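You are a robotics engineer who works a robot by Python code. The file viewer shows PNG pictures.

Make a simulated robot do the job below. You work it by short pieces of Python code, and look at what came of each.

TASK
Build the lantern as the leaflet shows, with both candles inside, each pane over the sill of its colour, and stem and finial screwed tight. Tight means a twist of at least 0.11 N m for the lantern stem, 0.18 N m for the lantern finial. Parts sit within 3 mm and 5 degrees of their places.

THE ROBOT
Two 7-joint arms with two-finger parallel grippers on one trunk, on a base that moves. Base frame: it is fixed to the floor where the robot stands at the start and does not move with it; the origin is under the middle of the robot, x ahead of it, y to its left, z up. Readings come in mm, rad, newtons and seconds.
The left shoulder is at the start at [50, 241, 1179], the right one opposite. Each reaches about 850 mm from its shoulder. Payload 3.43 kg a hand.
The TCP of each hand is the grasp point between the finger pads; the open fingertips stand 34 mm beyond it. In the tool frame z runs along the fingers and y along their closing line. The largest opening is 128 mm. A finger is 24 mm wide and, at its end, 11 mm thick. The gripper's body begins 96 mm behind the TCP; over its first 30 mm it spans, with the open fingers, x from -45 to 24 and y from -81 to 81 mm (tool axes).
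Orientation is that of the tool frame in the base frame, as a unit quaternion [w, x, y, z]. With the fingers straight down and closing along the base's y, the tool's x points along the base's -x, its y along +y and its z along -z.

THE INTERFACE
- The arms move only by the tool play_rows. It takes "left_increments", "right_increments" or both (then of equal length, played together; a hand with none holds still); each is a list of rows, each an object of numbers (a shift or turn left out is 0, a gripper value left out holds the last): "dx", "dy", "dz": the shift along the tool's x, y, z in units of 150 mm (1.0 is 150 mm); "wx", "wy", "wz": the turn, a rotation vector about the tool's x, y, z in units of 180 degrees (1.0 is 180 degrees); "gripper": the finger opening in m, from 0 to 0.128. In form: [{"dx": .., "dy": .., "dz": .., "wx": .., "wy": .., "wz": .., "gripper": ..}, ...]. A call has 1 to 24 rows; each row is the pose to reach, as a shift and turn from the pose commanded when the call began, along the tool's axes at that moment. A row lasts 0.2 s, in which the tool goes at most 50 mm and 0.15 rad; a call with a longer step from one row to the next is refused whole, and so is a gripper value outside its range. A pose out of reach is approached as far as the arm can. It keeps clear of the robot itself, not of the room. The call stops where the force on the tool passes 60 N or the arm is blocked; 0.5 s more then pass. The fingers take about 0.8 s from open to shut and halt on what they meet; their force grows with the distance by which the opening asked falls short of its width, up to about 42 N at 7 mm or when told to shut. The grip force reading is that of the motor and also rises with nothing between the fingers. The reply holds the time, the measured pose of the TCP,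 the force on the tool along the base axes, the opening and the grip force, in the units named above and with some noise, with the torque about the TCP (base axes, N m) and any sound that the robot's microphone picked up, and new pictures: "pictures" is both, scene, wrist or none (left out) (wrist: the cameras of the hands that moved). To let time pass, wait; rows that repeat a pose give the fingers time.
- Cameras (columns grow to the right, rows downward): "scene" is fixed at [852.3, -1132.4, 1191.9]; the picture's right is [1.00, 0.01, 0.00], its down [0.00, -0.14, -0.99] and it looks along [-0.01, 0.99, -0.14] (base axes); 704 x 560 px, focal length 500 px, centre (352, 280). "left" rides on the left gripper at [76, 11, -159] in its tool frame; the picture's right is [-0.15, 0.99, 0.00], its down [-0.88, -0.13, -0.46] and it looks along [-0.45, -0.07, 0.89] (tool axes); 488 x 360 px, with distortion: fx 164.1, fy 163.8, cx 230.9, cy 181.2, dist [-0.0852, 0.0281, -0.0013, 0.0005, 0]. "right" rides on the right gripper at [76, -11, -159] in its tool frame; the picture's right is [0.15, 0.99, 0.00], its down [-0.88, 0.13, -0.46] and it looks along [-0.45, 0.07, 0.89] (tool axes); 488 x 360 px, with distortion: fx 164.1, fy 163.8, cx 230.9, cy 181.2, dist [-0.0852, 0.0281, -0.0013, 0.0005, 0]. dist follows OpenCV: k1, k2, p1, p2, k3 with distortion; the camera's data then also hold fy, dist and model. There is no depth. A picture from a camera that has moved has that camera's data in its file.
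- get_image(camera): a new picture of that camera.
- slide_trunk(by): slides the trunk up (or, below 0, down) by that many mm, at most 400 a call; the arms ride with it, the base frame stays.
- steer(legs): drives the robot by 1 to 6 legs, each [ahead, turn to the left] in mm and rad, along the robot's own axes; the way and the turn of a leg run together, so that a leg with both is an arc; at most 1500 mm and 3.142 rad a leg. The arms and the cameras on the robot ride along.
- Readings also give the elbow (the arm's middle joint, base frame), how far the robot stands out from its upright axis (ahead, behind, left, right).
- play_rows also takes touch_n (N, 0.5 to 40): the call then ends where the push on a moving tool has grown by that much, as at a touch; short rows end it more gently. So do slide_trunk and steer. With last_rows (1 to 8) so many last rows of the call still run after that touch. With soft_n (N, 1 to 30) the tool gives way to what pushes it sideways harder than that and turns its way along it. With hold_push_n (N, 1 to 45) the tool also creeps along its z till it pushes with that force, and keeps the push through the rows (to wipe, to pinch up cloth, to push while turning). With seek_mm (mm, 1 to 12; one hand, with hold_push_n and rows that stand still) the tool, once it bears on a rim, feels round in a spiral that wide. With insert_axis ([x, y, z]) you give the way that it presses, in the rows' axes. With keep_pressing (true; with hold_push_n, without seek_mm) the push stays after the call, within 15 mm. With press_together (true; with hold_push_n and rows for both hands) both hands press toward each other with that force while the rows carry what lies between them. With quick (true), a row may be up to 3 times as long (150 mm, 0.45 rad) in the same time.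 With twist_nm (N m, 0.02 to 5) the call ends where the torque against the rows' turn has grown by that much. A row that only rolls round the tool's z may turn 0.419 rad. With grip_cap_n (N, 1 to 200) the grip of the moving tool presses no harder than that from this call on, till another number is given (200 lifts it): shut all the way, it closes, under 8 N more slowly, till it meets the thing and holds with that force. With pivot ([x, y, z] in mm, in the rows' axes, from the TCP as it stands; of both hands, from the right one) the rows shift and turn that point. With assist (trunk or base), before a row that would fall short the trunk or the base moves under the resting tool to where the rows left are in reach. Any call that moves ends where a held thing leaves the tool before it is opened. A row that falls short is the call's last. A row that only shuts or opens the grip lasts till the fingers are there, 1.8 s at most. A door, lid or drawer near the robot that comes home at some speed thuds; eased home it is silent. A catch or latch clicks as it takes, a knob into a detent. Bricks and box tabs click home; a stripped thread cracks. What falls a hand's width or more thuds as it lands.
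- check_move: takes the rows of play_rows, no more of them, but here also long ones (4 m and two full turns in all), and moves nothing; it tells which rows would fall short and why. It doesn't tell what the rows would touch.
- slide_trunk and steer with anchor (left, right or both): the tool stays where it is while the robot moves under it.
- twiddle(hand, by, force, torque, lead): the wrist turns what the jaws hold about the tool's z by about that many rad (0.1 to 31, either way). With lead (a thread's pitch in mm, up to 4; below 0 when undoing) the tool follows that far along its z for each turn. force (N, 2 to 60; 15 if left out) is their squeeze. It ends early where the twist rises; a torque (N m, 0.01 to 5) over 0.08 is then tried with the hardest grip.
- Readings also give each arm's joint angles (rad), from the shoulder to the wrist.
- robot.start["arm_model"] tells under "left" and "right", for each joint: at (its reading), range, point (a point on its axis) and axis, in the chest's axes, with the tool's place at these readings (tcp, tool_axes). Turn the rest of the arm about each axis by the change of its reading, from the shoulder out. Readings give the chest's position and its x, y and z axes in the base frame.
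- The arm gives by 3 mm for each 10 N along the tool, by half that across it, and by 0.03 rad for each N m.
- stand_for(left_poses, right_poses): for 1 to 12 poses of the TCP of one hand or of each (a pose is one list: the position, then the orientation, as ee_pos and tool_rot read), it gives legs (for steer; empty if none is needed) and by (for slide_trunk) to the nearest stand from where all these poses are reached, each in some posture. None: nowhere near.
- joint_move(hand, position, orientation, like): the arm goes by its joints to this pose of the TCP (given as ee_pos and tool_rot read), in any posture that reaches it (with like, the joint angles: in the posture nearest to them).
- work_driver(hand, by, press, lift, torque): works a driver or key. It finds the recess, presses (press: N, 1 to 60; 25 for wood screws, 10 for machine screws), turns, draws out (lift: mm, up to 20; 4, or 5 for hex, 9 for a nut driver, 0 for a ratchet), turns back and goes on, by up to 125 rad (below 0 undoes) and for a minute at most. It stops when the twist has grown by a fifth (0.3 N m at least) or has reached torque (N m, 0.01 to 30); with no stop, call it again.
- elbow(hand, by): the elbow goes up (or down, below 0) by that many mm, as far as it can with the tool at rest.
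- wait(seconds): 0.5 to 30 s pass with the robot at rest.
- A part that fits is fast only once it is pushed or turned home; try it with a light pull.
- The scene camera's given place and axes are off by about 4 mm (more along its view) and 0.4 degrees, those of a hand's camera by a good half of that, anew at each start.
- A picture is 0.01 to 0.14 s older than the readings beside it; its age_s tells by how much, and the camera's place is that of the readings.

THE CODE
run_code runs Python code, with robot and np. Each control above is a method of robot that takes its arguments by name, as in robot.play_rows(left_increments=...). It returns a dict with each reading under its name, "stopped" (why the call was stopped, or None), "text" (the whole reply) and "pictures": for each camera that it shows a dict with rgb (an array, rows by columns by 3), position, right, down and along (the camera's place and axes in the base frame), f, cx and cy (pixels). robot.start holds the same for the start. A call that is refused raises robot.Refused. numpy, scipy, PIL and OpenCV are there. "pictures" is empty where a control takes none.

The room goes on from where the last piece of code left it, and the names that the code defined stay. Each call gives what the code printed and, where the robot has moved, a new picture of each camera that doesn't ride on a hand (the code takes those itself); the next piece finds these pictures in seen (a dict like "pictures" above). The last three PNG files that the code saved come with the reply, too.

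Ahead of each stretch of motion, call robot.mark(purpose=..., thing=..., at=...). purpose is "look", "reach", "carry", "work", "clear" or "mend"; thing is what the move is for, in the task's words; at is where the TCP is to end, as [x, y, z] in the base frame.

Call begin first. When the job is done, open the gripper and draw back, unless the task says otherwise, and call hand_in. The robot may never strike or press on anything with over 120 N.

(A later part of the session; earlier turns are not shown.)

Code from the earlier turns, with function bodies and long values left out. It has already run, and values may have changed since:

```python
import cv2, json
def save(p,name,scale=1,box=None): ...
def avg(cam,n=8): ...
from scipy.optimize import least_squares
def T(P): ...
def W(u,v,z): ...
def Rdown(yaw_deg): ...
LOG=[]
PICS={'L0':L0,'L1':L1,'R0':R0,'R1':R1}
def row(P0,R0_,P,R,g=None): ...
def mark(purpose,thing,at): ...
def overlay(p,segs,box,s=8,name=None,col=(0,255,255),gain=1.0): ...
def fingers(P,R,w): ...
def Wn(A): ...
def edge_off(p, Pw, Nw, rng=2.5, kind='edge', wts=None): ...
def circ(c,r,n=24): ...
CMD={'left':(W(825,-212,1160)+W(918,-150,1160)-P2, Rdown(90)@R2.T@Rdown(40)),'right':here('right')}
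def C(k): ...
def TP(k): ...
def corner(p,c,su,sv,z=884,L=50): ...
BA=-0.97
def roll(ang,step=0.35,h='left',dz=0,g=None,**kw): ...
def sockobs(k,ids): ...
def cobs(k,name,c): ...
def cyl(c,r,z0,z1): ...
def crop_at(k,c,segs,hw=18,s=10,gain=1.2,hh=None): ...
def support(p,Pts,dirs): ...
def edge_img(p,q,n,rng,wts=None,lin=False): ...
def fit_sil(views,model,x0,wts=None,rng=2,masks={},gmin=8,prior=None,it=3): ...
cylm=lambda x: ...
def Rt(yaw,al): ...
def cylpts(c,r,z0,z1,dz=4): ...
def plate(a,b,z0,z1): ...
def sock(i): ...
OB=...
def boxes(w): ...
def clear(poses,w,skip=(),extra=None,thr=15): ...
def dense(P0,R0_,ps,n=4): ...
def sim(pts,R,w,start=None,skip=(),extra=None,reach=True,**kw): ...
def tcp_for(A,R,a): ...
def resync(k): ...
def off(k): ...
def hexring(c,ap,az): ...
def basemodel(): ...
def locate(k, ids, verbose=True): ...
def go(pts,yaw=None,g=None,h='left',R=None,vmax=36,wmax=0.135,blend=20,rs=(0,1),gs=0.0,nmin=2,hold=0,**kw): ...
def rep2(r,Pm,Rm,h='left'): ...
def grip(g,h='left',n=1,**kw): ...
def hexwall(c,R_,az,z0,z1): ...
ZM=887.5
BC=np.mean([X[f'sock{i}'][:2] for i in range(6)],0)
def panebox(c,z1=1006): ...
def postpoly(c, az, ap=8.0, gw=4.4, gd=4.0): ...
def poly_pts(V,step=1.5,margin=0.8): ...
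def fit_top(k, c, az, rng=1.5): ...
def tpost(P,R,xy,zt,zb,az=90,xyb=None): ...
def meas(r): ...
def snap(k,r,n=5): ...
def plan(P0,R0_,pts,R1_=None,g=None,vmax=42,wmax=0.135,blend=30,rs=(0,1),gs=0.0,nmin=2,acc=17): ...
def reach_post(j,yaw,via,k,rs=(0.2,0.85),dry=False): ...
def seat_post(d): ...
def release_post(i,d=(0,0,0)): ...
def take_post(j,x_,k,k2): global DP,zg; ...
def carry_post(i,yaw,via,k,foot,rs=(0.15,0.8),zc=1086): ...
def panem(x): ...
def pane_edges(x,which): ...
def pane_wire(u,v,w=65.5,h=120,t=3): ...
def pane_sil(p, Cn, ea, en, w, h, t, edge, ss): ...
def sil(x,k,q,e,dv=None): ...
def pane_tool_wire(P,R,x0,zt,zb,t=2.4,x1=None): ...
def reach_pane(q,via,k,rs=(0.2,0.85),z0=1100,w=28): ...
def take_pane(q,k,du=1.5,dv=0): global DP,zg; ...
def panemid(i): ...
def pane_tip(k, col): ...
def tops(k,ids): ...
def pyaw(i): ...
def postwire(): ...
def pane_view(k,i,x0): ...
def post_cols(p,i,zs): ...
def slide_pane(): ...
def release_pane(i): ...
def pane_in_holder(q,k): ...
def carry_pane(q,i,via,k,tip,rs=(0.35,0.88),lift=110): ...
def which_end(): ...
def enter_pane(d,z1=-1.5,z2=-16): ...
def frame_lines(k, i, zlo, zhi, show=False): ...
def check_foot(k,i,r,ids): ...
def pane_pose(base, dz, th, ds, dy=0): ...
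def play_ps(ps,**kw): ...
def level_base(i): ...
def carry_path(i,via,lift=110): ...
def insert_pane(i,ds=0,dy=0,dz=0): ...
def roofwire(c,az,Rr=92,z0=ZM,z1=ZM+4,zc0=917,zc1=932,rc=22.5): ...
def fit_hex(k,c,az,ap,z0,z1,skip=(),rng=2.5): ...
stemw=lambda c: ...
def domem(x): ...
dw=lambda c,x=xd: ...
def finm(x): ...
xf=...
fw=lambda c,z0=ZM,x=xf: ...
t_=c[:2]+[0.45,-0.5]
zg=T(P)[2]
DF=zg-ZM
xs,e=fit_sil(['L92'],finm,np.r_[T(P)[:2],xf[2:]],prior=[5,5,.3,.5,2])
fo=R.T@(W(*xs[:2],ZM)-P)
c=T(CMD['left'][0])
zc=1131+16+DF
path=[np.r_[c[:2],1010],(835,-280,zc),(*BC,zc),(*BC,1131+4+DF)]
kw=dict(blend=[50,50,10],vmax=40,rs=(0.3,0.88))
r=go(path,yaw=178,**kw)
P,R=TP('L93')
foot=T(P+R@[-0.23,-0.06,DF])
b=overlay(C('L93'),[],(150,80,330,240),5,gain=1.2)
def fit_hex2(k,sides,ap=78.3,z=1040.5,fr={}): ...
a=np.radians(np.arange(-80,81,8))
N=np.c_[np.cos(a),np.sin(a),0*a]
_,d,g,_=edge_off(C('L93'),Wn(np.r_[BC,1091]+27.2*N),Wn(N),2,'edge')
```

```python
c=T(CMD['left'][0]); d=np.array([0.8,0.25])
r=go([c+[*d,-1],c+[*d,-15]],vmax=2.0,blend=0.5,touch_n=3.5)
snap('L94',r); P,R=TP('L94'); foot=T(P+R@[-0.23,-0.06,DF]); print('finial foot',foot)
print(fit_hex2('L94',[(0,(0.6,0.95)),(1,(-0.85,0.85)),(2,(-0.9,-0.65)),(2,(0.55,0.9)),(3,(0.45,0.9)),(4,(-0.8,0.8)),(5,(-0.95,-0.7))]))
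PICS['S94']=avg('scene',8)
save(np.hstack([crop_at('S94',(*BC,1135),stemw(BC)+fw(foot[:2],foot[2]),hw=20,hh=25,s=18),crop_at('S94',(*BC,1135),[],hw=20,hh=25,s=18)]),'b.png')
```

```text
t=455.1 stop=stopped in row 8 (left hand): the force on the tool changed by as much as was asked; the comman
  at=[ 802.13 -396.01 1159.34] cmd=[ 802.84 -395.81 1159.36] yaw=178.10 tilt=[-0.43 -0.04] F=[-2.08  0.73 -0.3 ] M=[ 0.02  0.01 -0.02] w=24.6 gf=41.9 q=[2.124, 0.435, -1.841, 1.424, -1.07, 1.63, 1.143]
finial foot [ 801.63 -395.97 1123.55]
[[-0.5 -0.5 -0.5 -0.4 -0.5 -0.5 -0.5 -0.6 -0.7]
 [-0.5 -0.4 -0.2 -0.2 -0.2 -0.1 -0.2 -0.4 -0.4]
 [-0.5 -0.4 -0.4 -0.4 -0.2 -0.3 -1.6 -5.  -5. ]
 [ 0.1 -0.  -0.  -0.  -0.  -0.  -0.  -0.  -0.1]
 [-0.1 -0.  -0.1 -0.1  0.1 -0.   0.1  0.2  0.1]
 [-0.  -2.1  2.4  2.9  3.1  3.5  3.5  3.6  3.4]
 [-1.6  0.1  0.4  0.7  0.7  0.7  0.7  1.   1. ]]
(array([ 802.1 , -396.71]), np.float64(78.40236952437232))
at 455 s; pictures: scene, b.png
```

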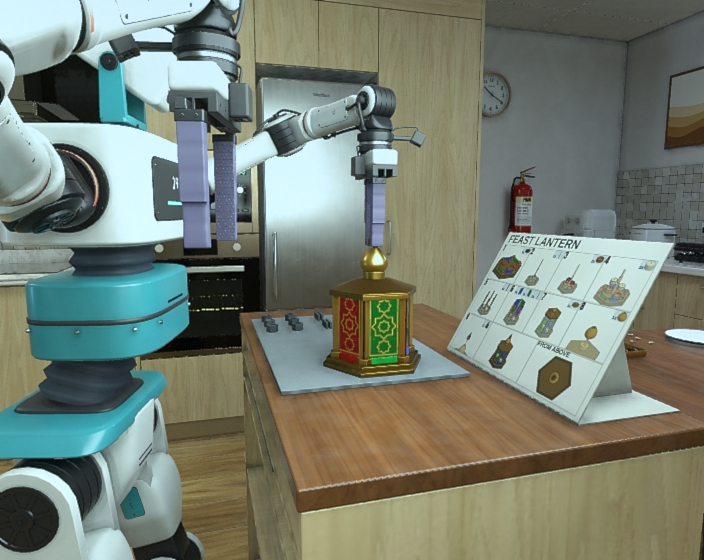

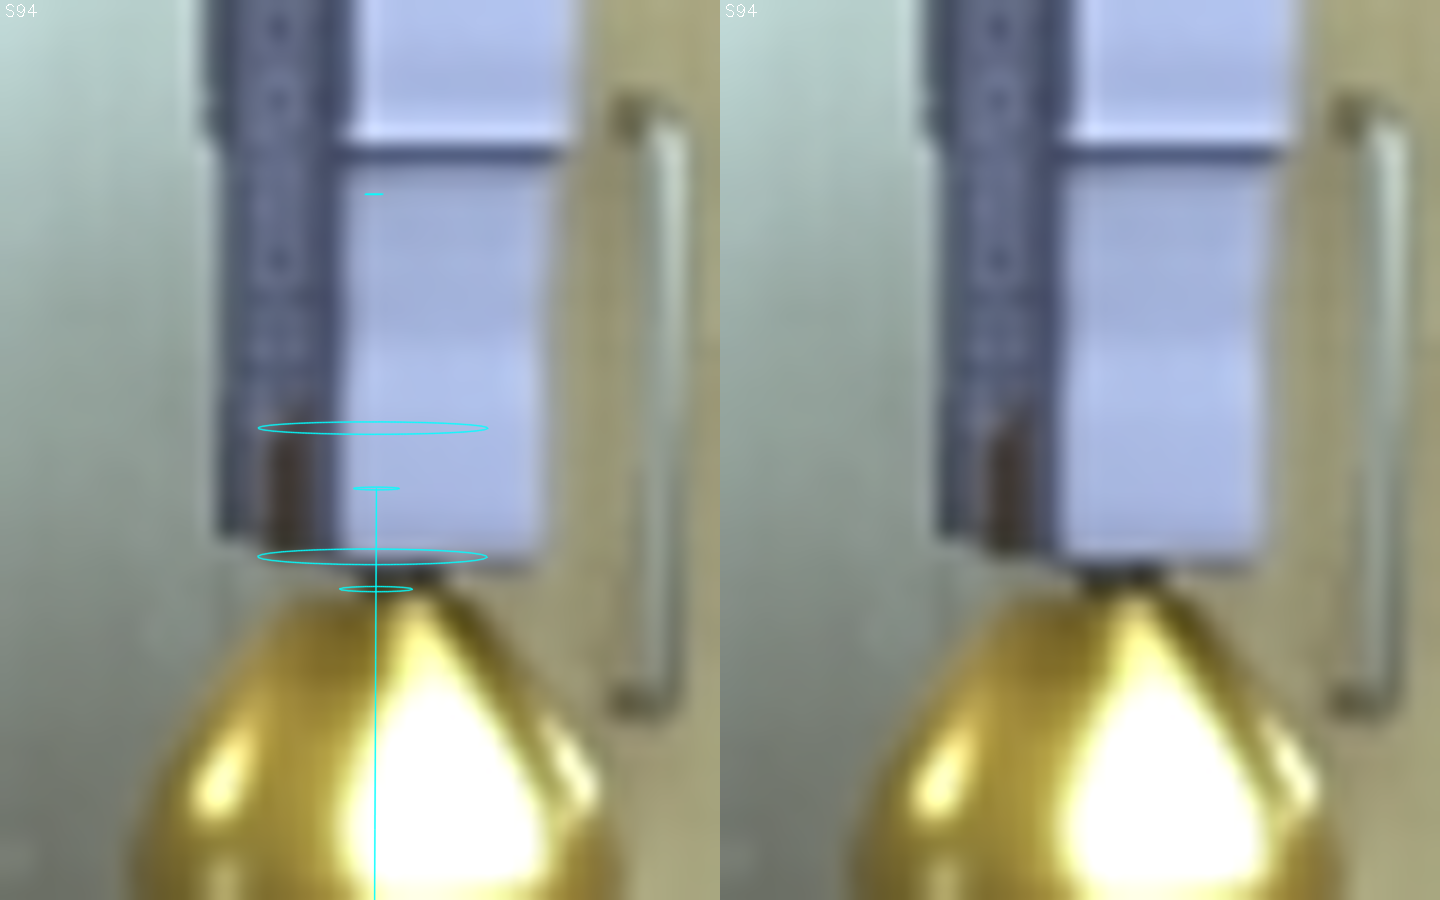

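```python
mark('work','finial',(*BC,1119.7+DF))
Pc,Rc=CMD['left']; sh=Rc.T@Wn(np.array([-0.7,0.15,0]))/150
ang=3.5; n=10
rows=[dict(dx=float(sh[0]),dy=float(sh[1]))]+[dict(dx=float(sh[0]),dy=float(sh[1]),wz=float(ang*(i+1)/n/np.pi)) for i in range(n)]
print(robot.check_move(left_increments=rows)['text'])
r=robot.play_rows(left_increments=rows,hold_push_n=6,twist_nm=0.15); LOG.append(r)
Pm,Rm=meas(r); CMD['left']=(Pm,Rm); rep2(r,Pm,Rm); print('finial foot',T(Pm+Rm@[-0.23,-0.06,DF]))
snap('L95',r); PICS['S95']=avg('scene',8)
save(np.hstack([crop_at('S94',(*BC,1135),[],hw=20,hh=25,s=18),crop_at('S95',(*BC,1135),[],hw=20,hh=25,s=18)]),'b.png')
save(overlay(C('L95'),[],(170,100,300,220),7,gain=1.2),'a.png')
```

```text
every row is in reach
t=457.8 stop=None
  at=[ 801.73 -395.94 1158.62] cmd=[ 801.73 -395.94 1158.62] yaw=-22.65 tilt=[0.14 0.02] F=[-0.38  0.12  5.5 ] M=[0.07 0.14 0.06] w=24.6 gf=41.8 q=[1.855, 0.454, -1.433, 1.433, -1.344, 1.861, -2.264]
finial foot [ 802.01 -396.08 1122.83]
at 458 s; pictures: scene, b.png, a.png
```

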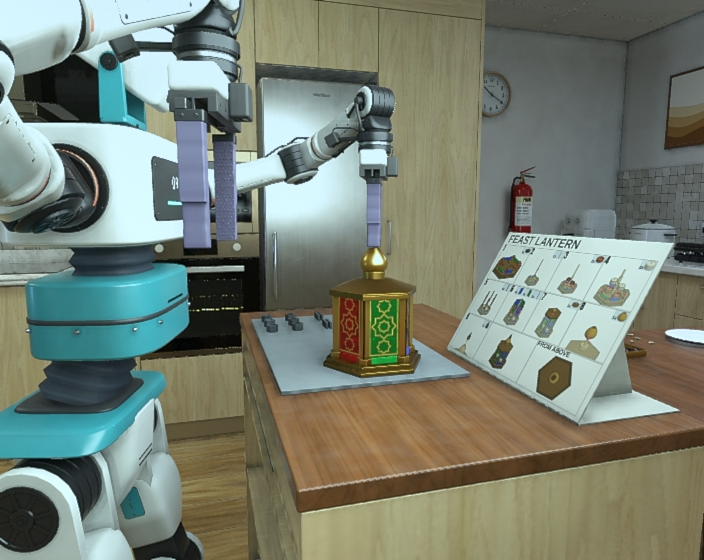

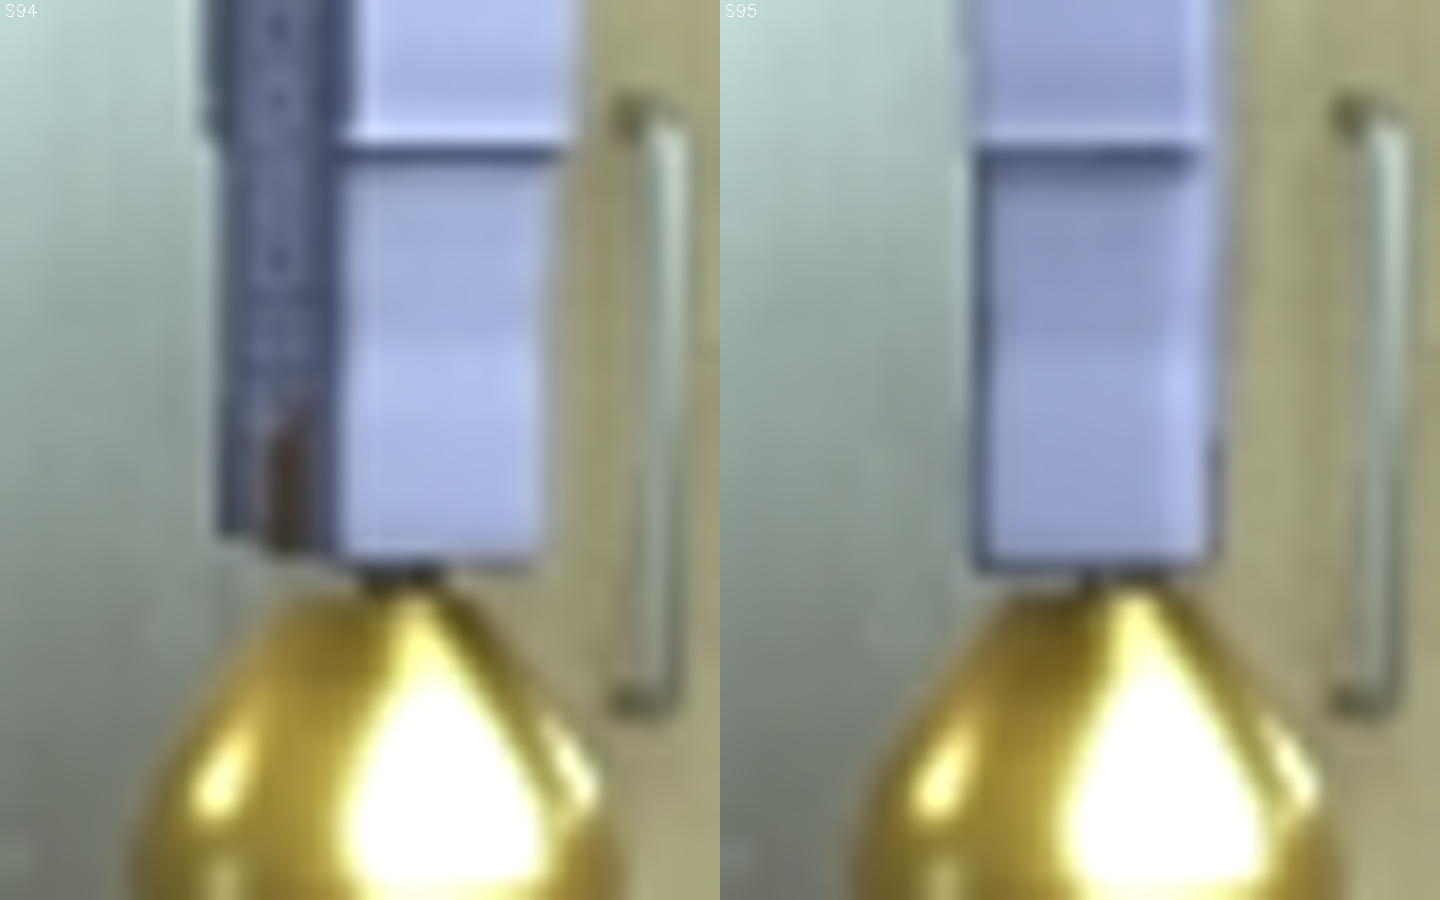

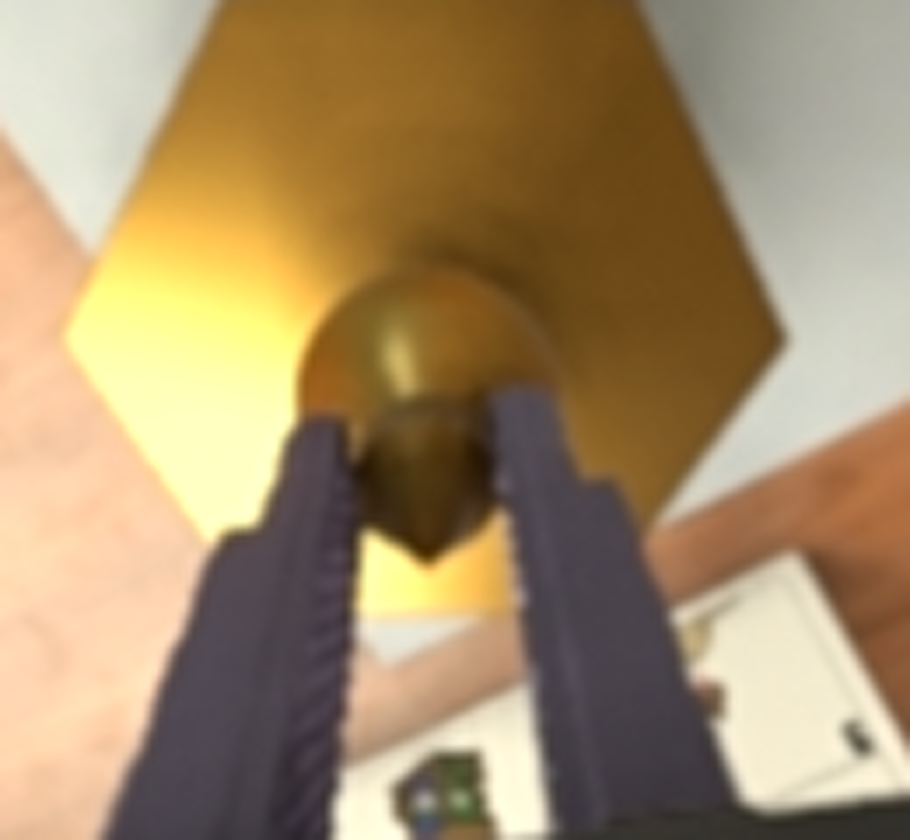

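```python
r=robot.play_rows(left_increments=[dict(dz=-1.6/150),dict(dz=-3.2/150),dict(dz=-3.2/150),dict(dz=-3.2/150)]); LOG.append(r)
Pm,Rm=meas(r); rep2(r,Pm,Rm); print([l for l in r['text'].split('\n') if 'mean' in l])
r=robot.twiddle(hand='left',by=26,force=15,torque=0.24,lead=1.0); LOG.append(r)
Pm,Rm=meas(r); CMD['left']=(Pm,Rm); rep2(r,Pm,Rm)
snap('L96',r); PICS['S96']=avg('scene',8); foot=T(Pm+Rm@[0,0,DF]); print(foot)
save(np.hstack([crop_at('S96',(*BC,1135),stemw(BC)+fw(BC,1119.7),hw=20,hh=25,s=18),crop_at('S96',(*BC,1135),[],hw=20,hh=25,s=18)]),'b.png')
save(overlay(C('L96'),[],(170,100,300,220),7,gain=1.2),'a.png')
```

```text
t=458.6 stop=None
  at=[ 801.83 -395.94 1158.54] cmd=[ 801.73 -395.94 1158.62] yaw=-22.66 tilt=[0.08 0.03] F=[0.03 1.14 1.6 ] M=[0.01 0.06 0.03] w=24.6 gf=42.5 q=[1.89, 0.459, -1.491, 1.436, -1.309, 1.824, -2.272]
['left_mean force: [-0.26, 0.26, 1.96]', 'right_mean force: [0.17, -0.52, -0.04]']
t=516.7 stop=None
  at=[ 801.22 -395.14 1154.17] cmd=[ 801.22 -395.14 1154.17] yaw=-43.17 tilt=[ 0.36 -0.1 ] F=[-0.42  0.34  0.8 ] M=[-0.04  0.01  0.02] w=39.4 gf=0.1 q=[1.703, 0.431, -1.218, 1.457, -1.496, 1.984, -2.592]
   ['fingers rolled: 16.057', 'strokes: 6']
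[ 801.44 -395.21 1118.37]
at 517 s; pictures: scene, b.png, a.png
```

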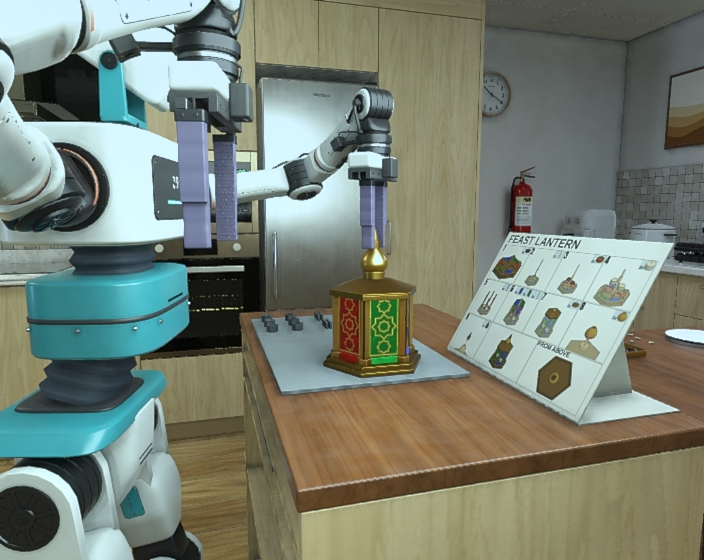

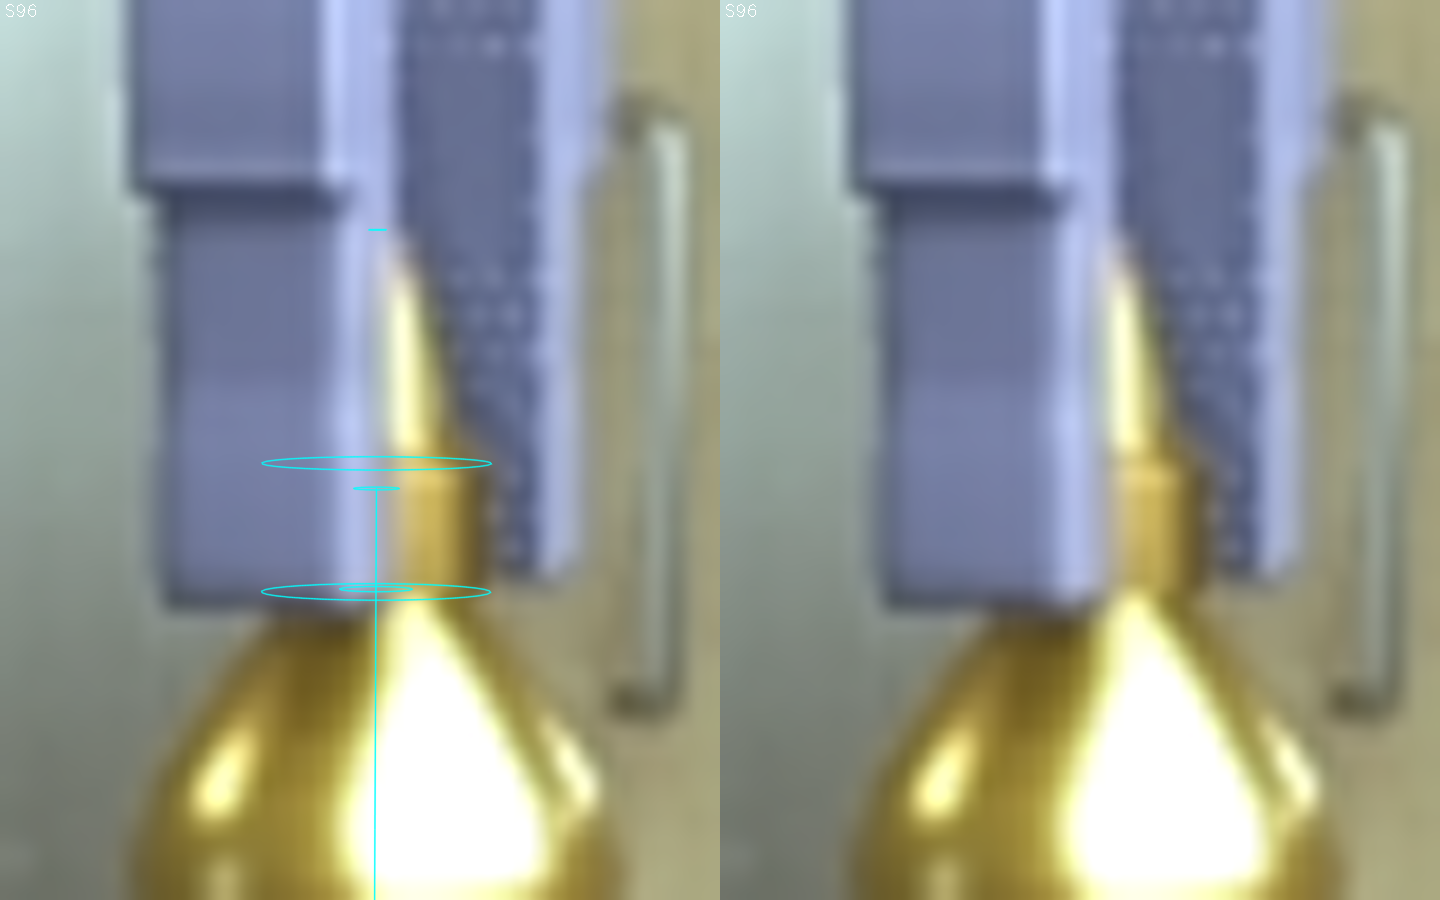

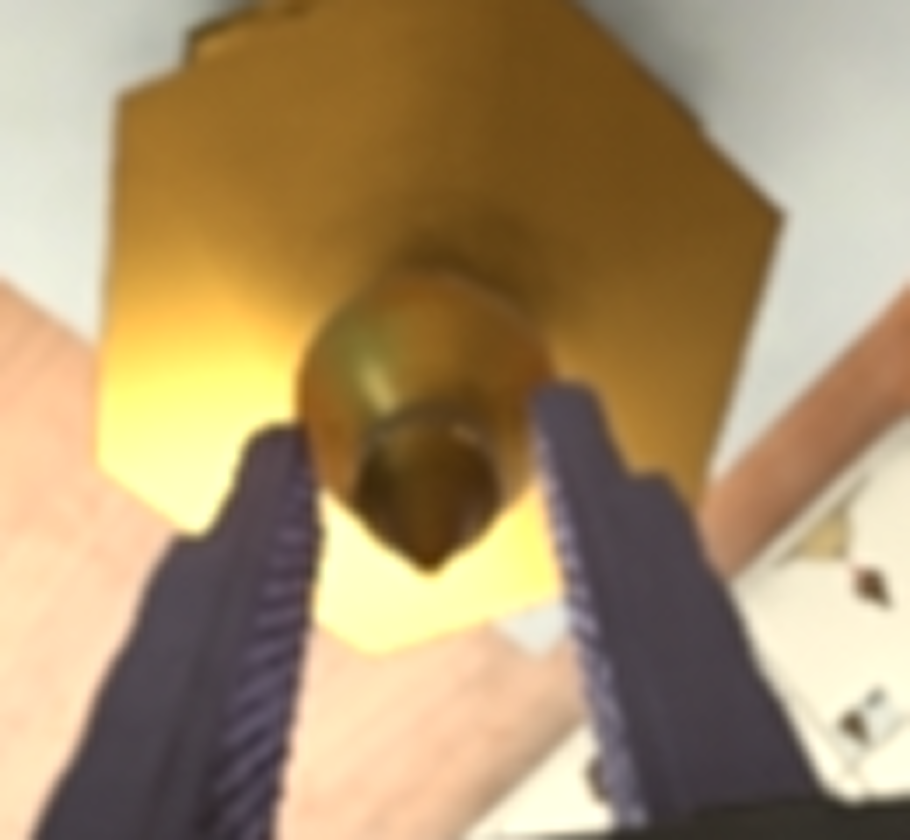

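```python
r=robot.play_rows(left_increments=[dict(dz=-1.3/150)]); LOG.append(r)
r=robot.twiddle(hand='left',by=12,force=15,torque=0.24,lead=1.0); LOG.append(r)
Pm,Rm=meas(r); CMD['left']=(Pm,Rm); rep2(r,Pm,Rm); print(r['text'])
snap('L97',r); PICS['S97']=avg('scene',8); foot=T(Pm+Rm@[0,0,DF]); print(foot)
save(np.hstack([crop_at('S97',(*BC,1135),stemw(BC)+fw(BC,1119.7),hw=20,hh=25,s=18),crop_at('S97',(*BC,1135),[],hw=20,hh=25,s=18)]),'b.png')
save(overlay(C('L97'),roofwire(BC,BA,90.3,1029.7,1041,1059.7,1074.2,22)[:2],(150,80,330,240),5,gain=1.2),'a.png')
```

```text
t=565.6 stop=the twist at the wrist rose to the torque asked for
  at=[ 802.39 -396.26 1154.43] cmd=[ 802.39 -396.26 1154.43] yaw=-20.50 tilt=[ 0.25 -0.17] F=[ 0.11 -0.66  0.6 ] M=[ 0.03 -0.03 -0.01] w=39.8 gf=0.0 q=[1.698, 0.422, -1.204, 1.443, -1.504, 1.997, -2.203]
   ['fingers rolled: 9.023', 'strokes: 5', 'stopped: the twist at the wrist rose to the torque asked for']
t: 565.6
left_ee_pos: [882.3, -147.0, 1155.1]
left_tool_rot: [0.002, 0.032, 0.999, 0.0]
left_wrist_force: [0.3, -0.6, 0.6]
left_mean force: [0.32, 0.08, 0.03]
left_ft_torque: [0.04, -0.02, -0.01]
left_grip_width: 39.8
left_gripper_force: 0.0
left_joint angles: [1.698, 0.422, -1.204, 1.443, -1.504, 1.997, -2.203]
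left_elbow: [721.6, 72.1, 1264.3]
right_ee_pos: [688.9, -572.2, 1189.2]
right_tool_rot: [0.0, -0.027, 1.0, 0.0]
right_wrist_force: [-0.3, 0.6, -0.3]
right_mean force: [-0.06, 0.22, -0.07]
right_ft_torque: [-0.01, 0.02, 0.01]
right_grip_width: 128.0
right_gripper_force: 0.1
right_joint angles: [2.108, 1.234, -1.346, 2.218, 2.204, -2.012, 1.152]
right_elbow: [578.3, -814.0, 1289.8]
trunk travel left (down, up): [-392.0, 9.0]
robot x, y, heading: [399.6, -292.9, 0.056]
stands out: [535.0, 280.0, 423.0, 592.0]
chest position: [400.5, -297.0, 1220.2]
chest axes: [[0.9986, 0.0526, 0.0], [-0.0526, 0.9986, 0.0], [0.0, 0.0, 1.0]]
stops so far: 1
fingers rolled: 9.023
strokes: 5
stopped: the twist at the wrist rose to the torque asked for
[ 802.54 -396.36 1118.64]
at 566 s; pictures: scene, b.png, a.png
```

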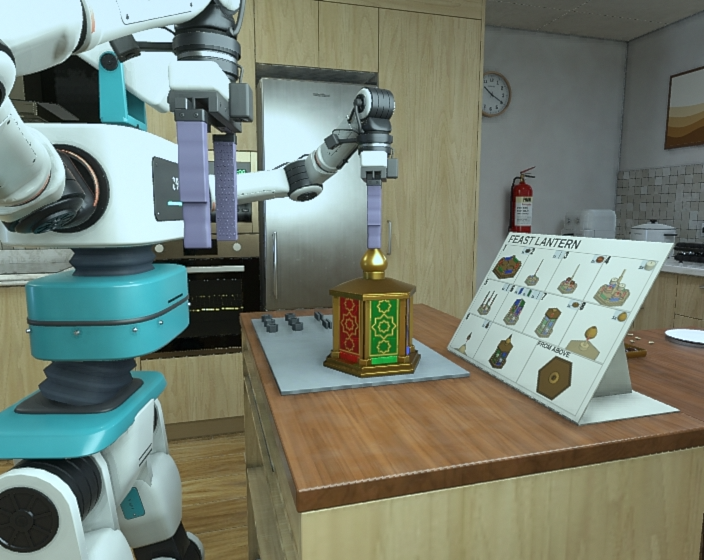

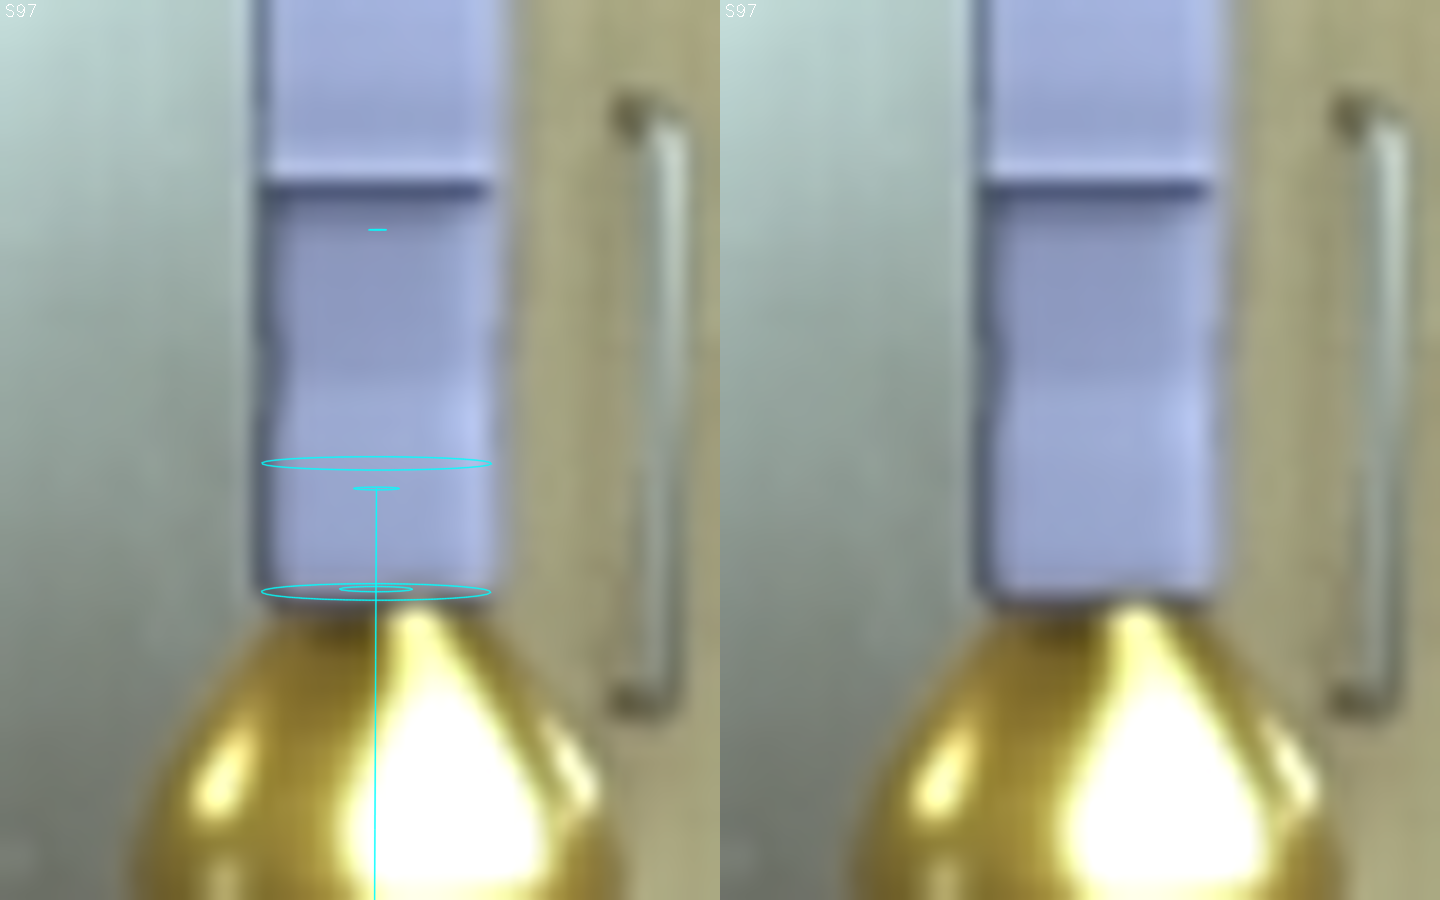

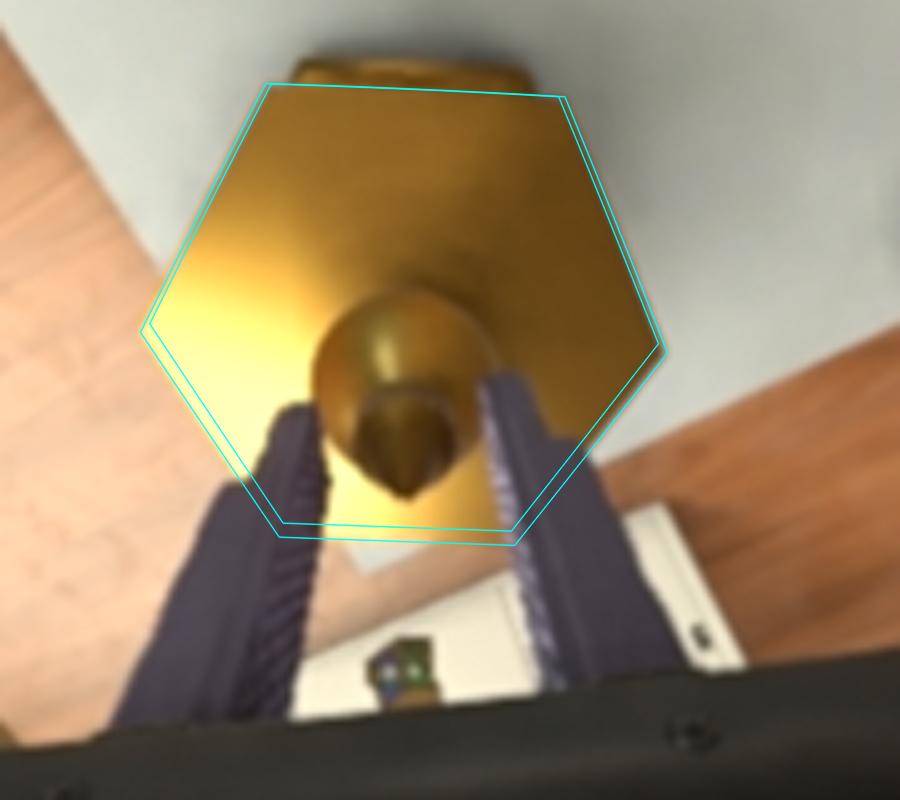

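```python
OB['finset']=np.vstack([T(q) for z,rr in ((1120,12.5),(1133,12.5),(1145,6),(1161,1)) for q in circ((*BC,z),rr)])
c=T(CMD['left'][0]); path=[c+[-2,1,14],(735,-371,1168),(650,-290,1120)]
kw=dict(blend=[8,35],vmax=32,rs=(0.4,1))
sim(path,Rdown(-20),39,**kw)
P0,R0=CMD['left']; ps=plan(P0,R0,path,Rdown(-20),**kw); ok='every row is in reach' in robot.check_move(left_increments=[row(P0,R0,*q) for q in ps])['text']
if ok:
    mark('clear','lantern',path[-1])
    r=go(path,yaw=-20,g=90,**kw)
    snap('L98',r); PICS['S98']=avg('scene',12)
    save(crop_at('S98',(*BC,1025),[],hw=62,hh=82,s=7),'a.png')
    save(overlay(C('L98'),[],(0,0,488,360),3,gain=1.2),'b.png')
```

```text
9 rows every row is in reach {'domeset': (9.3, 'tip1', 0), 'finset': (7.0, 'tip-1', 6)}
t=567.8 stop=None
  at=[ 649.06 -289.14 1120.19] cmd=[ 650. -290. 1120.] yaw=-19.94 tilt=[ 0.08 -0.17] F=[-0.73  0.01 -0.4 ] M=[-0.    0.02  0.04] w=89.7 gf=0.1 q=[1.943, 0.923, -1.452, 2.239, -1.133, 1.745, -1.88]
at 568 s; pictures: scene, a.png, b.png
```

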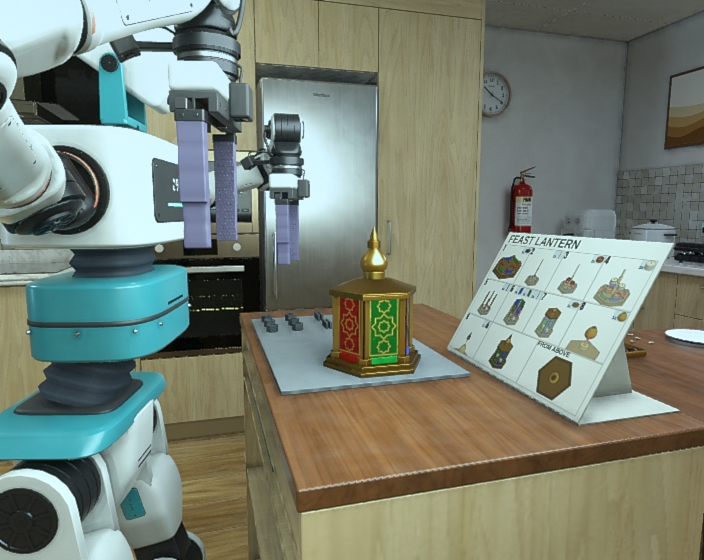

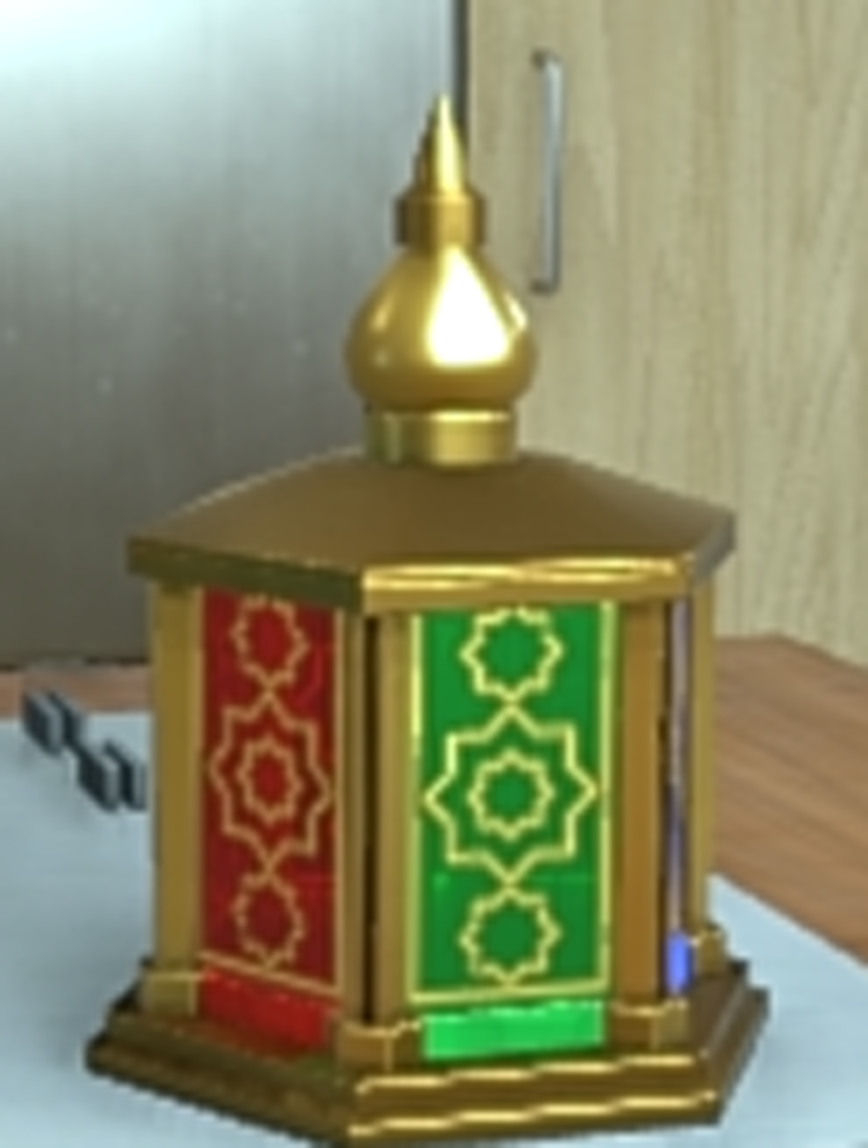

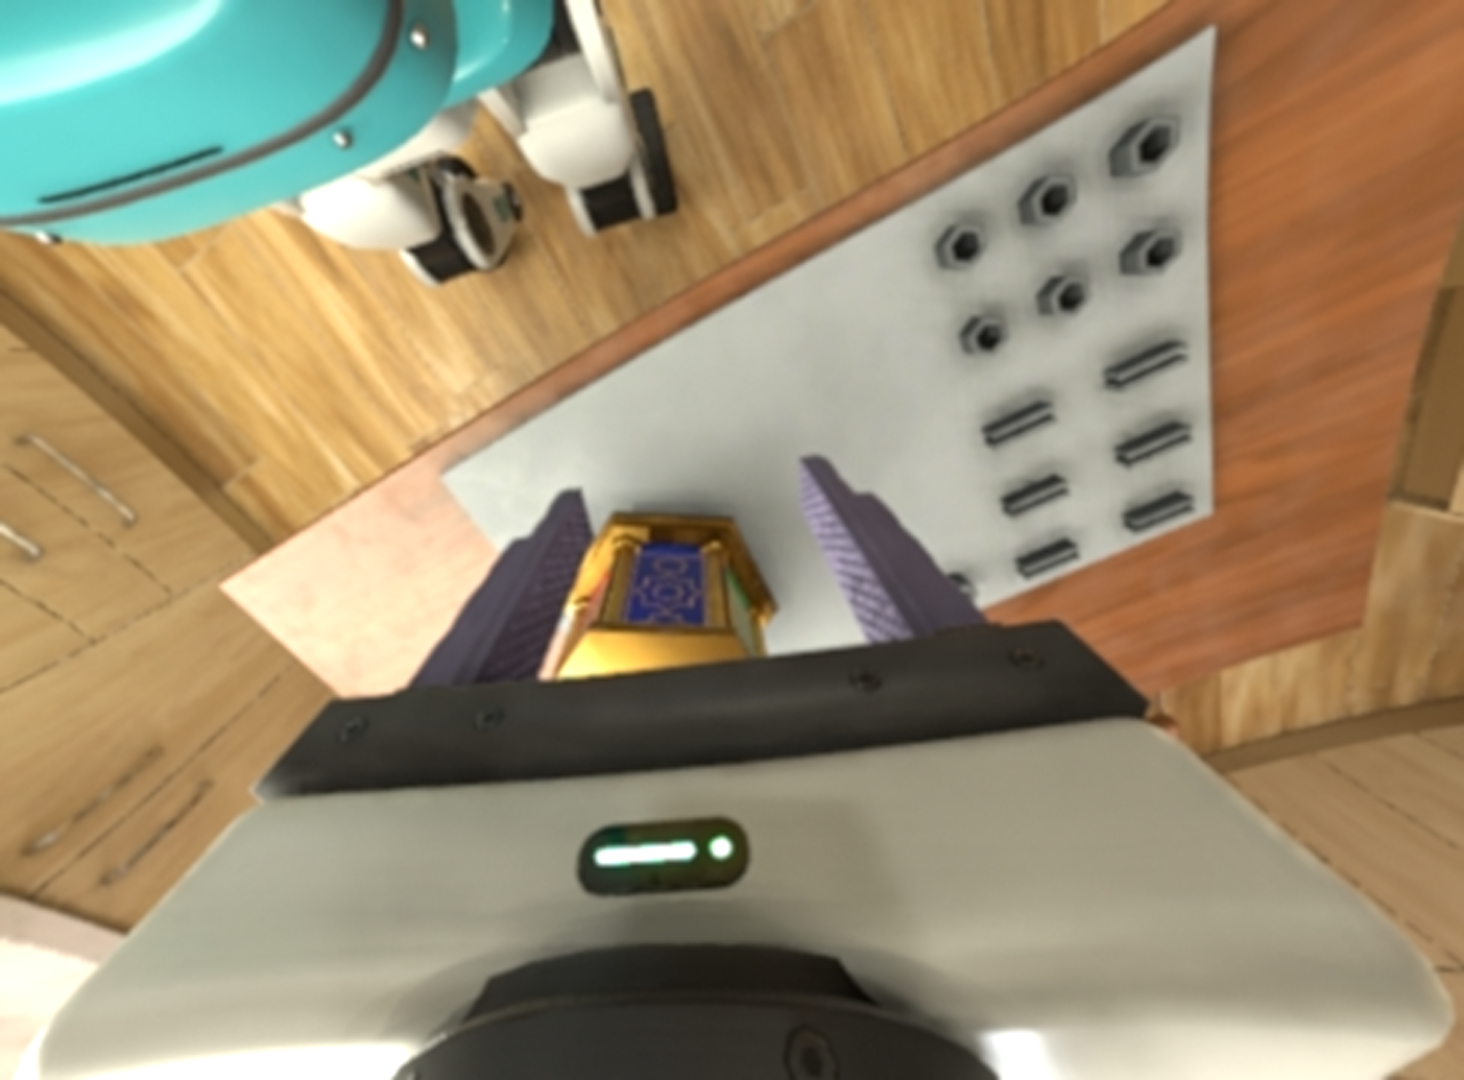

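```python
seen_=set()
for l in LOG:
    for x in l['text'].split('\n'):
        if any(w in x.lower() for w in ('sound','heard','crack','thud','click','micro','bump','left the')): print(l['t'],x[:160])
print(fit_hex('L97',BC,BA,78.3,1029.7,1040,(2,)))
A=PICS['S1']['rgb']; B=PICS['S98']['rgb']
save(np.hstack([cv2.resize(np.asarray(A,np.uint8),None,fx=1.3,fy=1.3),cv2.resize(np.asarray(B,np.uint8),None,fx=1.3,fy=1.3)]),'a.png')
```

```text
(array([ 801.89, -396.44]), np.float64(-1.58), np.float64(77.97), 0.45)
at 568 s; pictures: a.png
```

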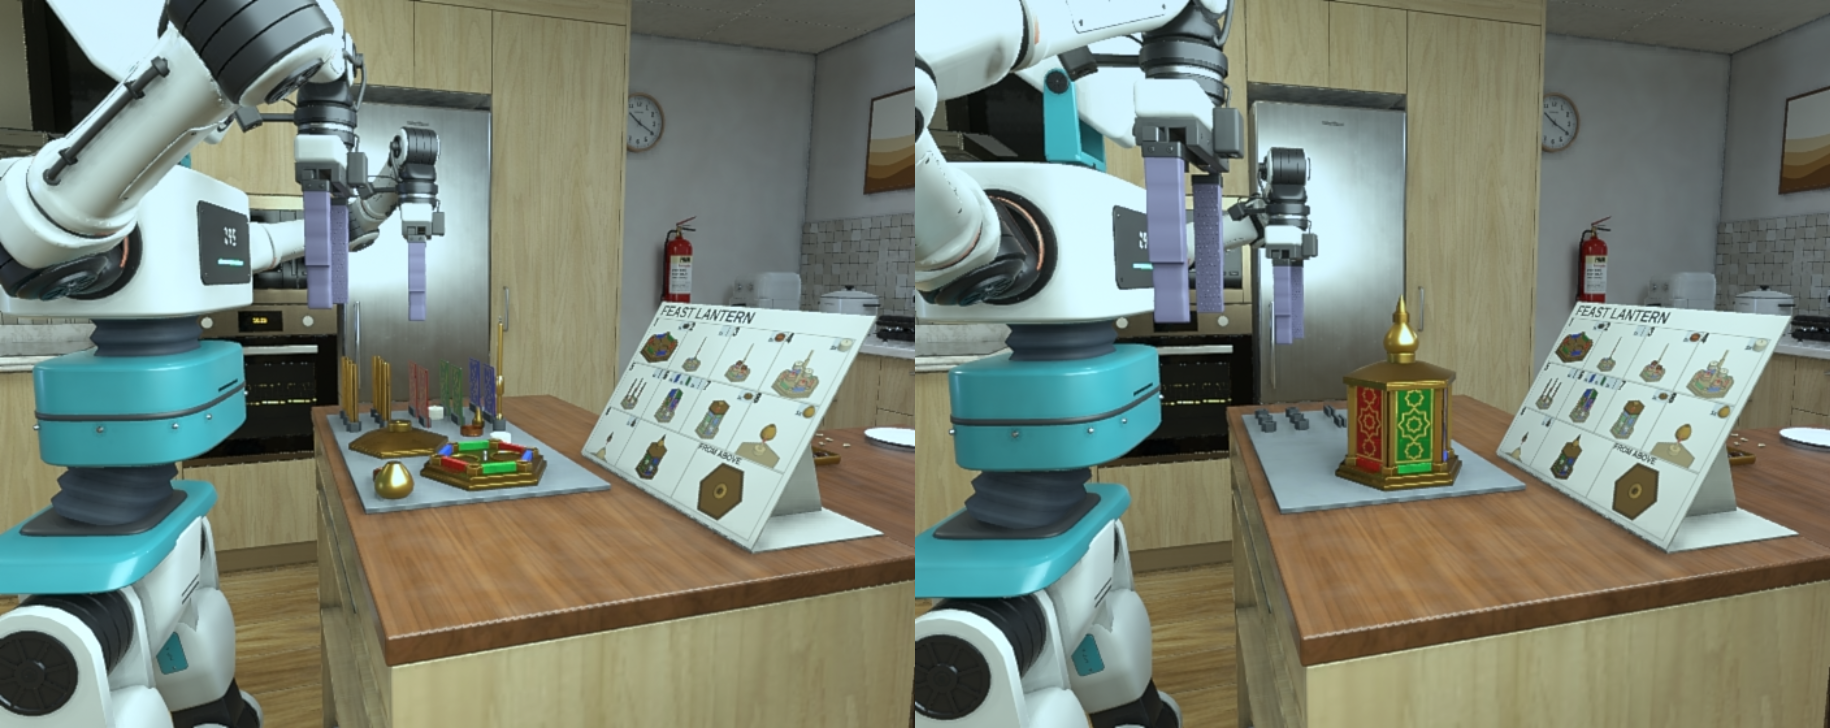

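Request:
hand_in()

```text
Handed in.
```

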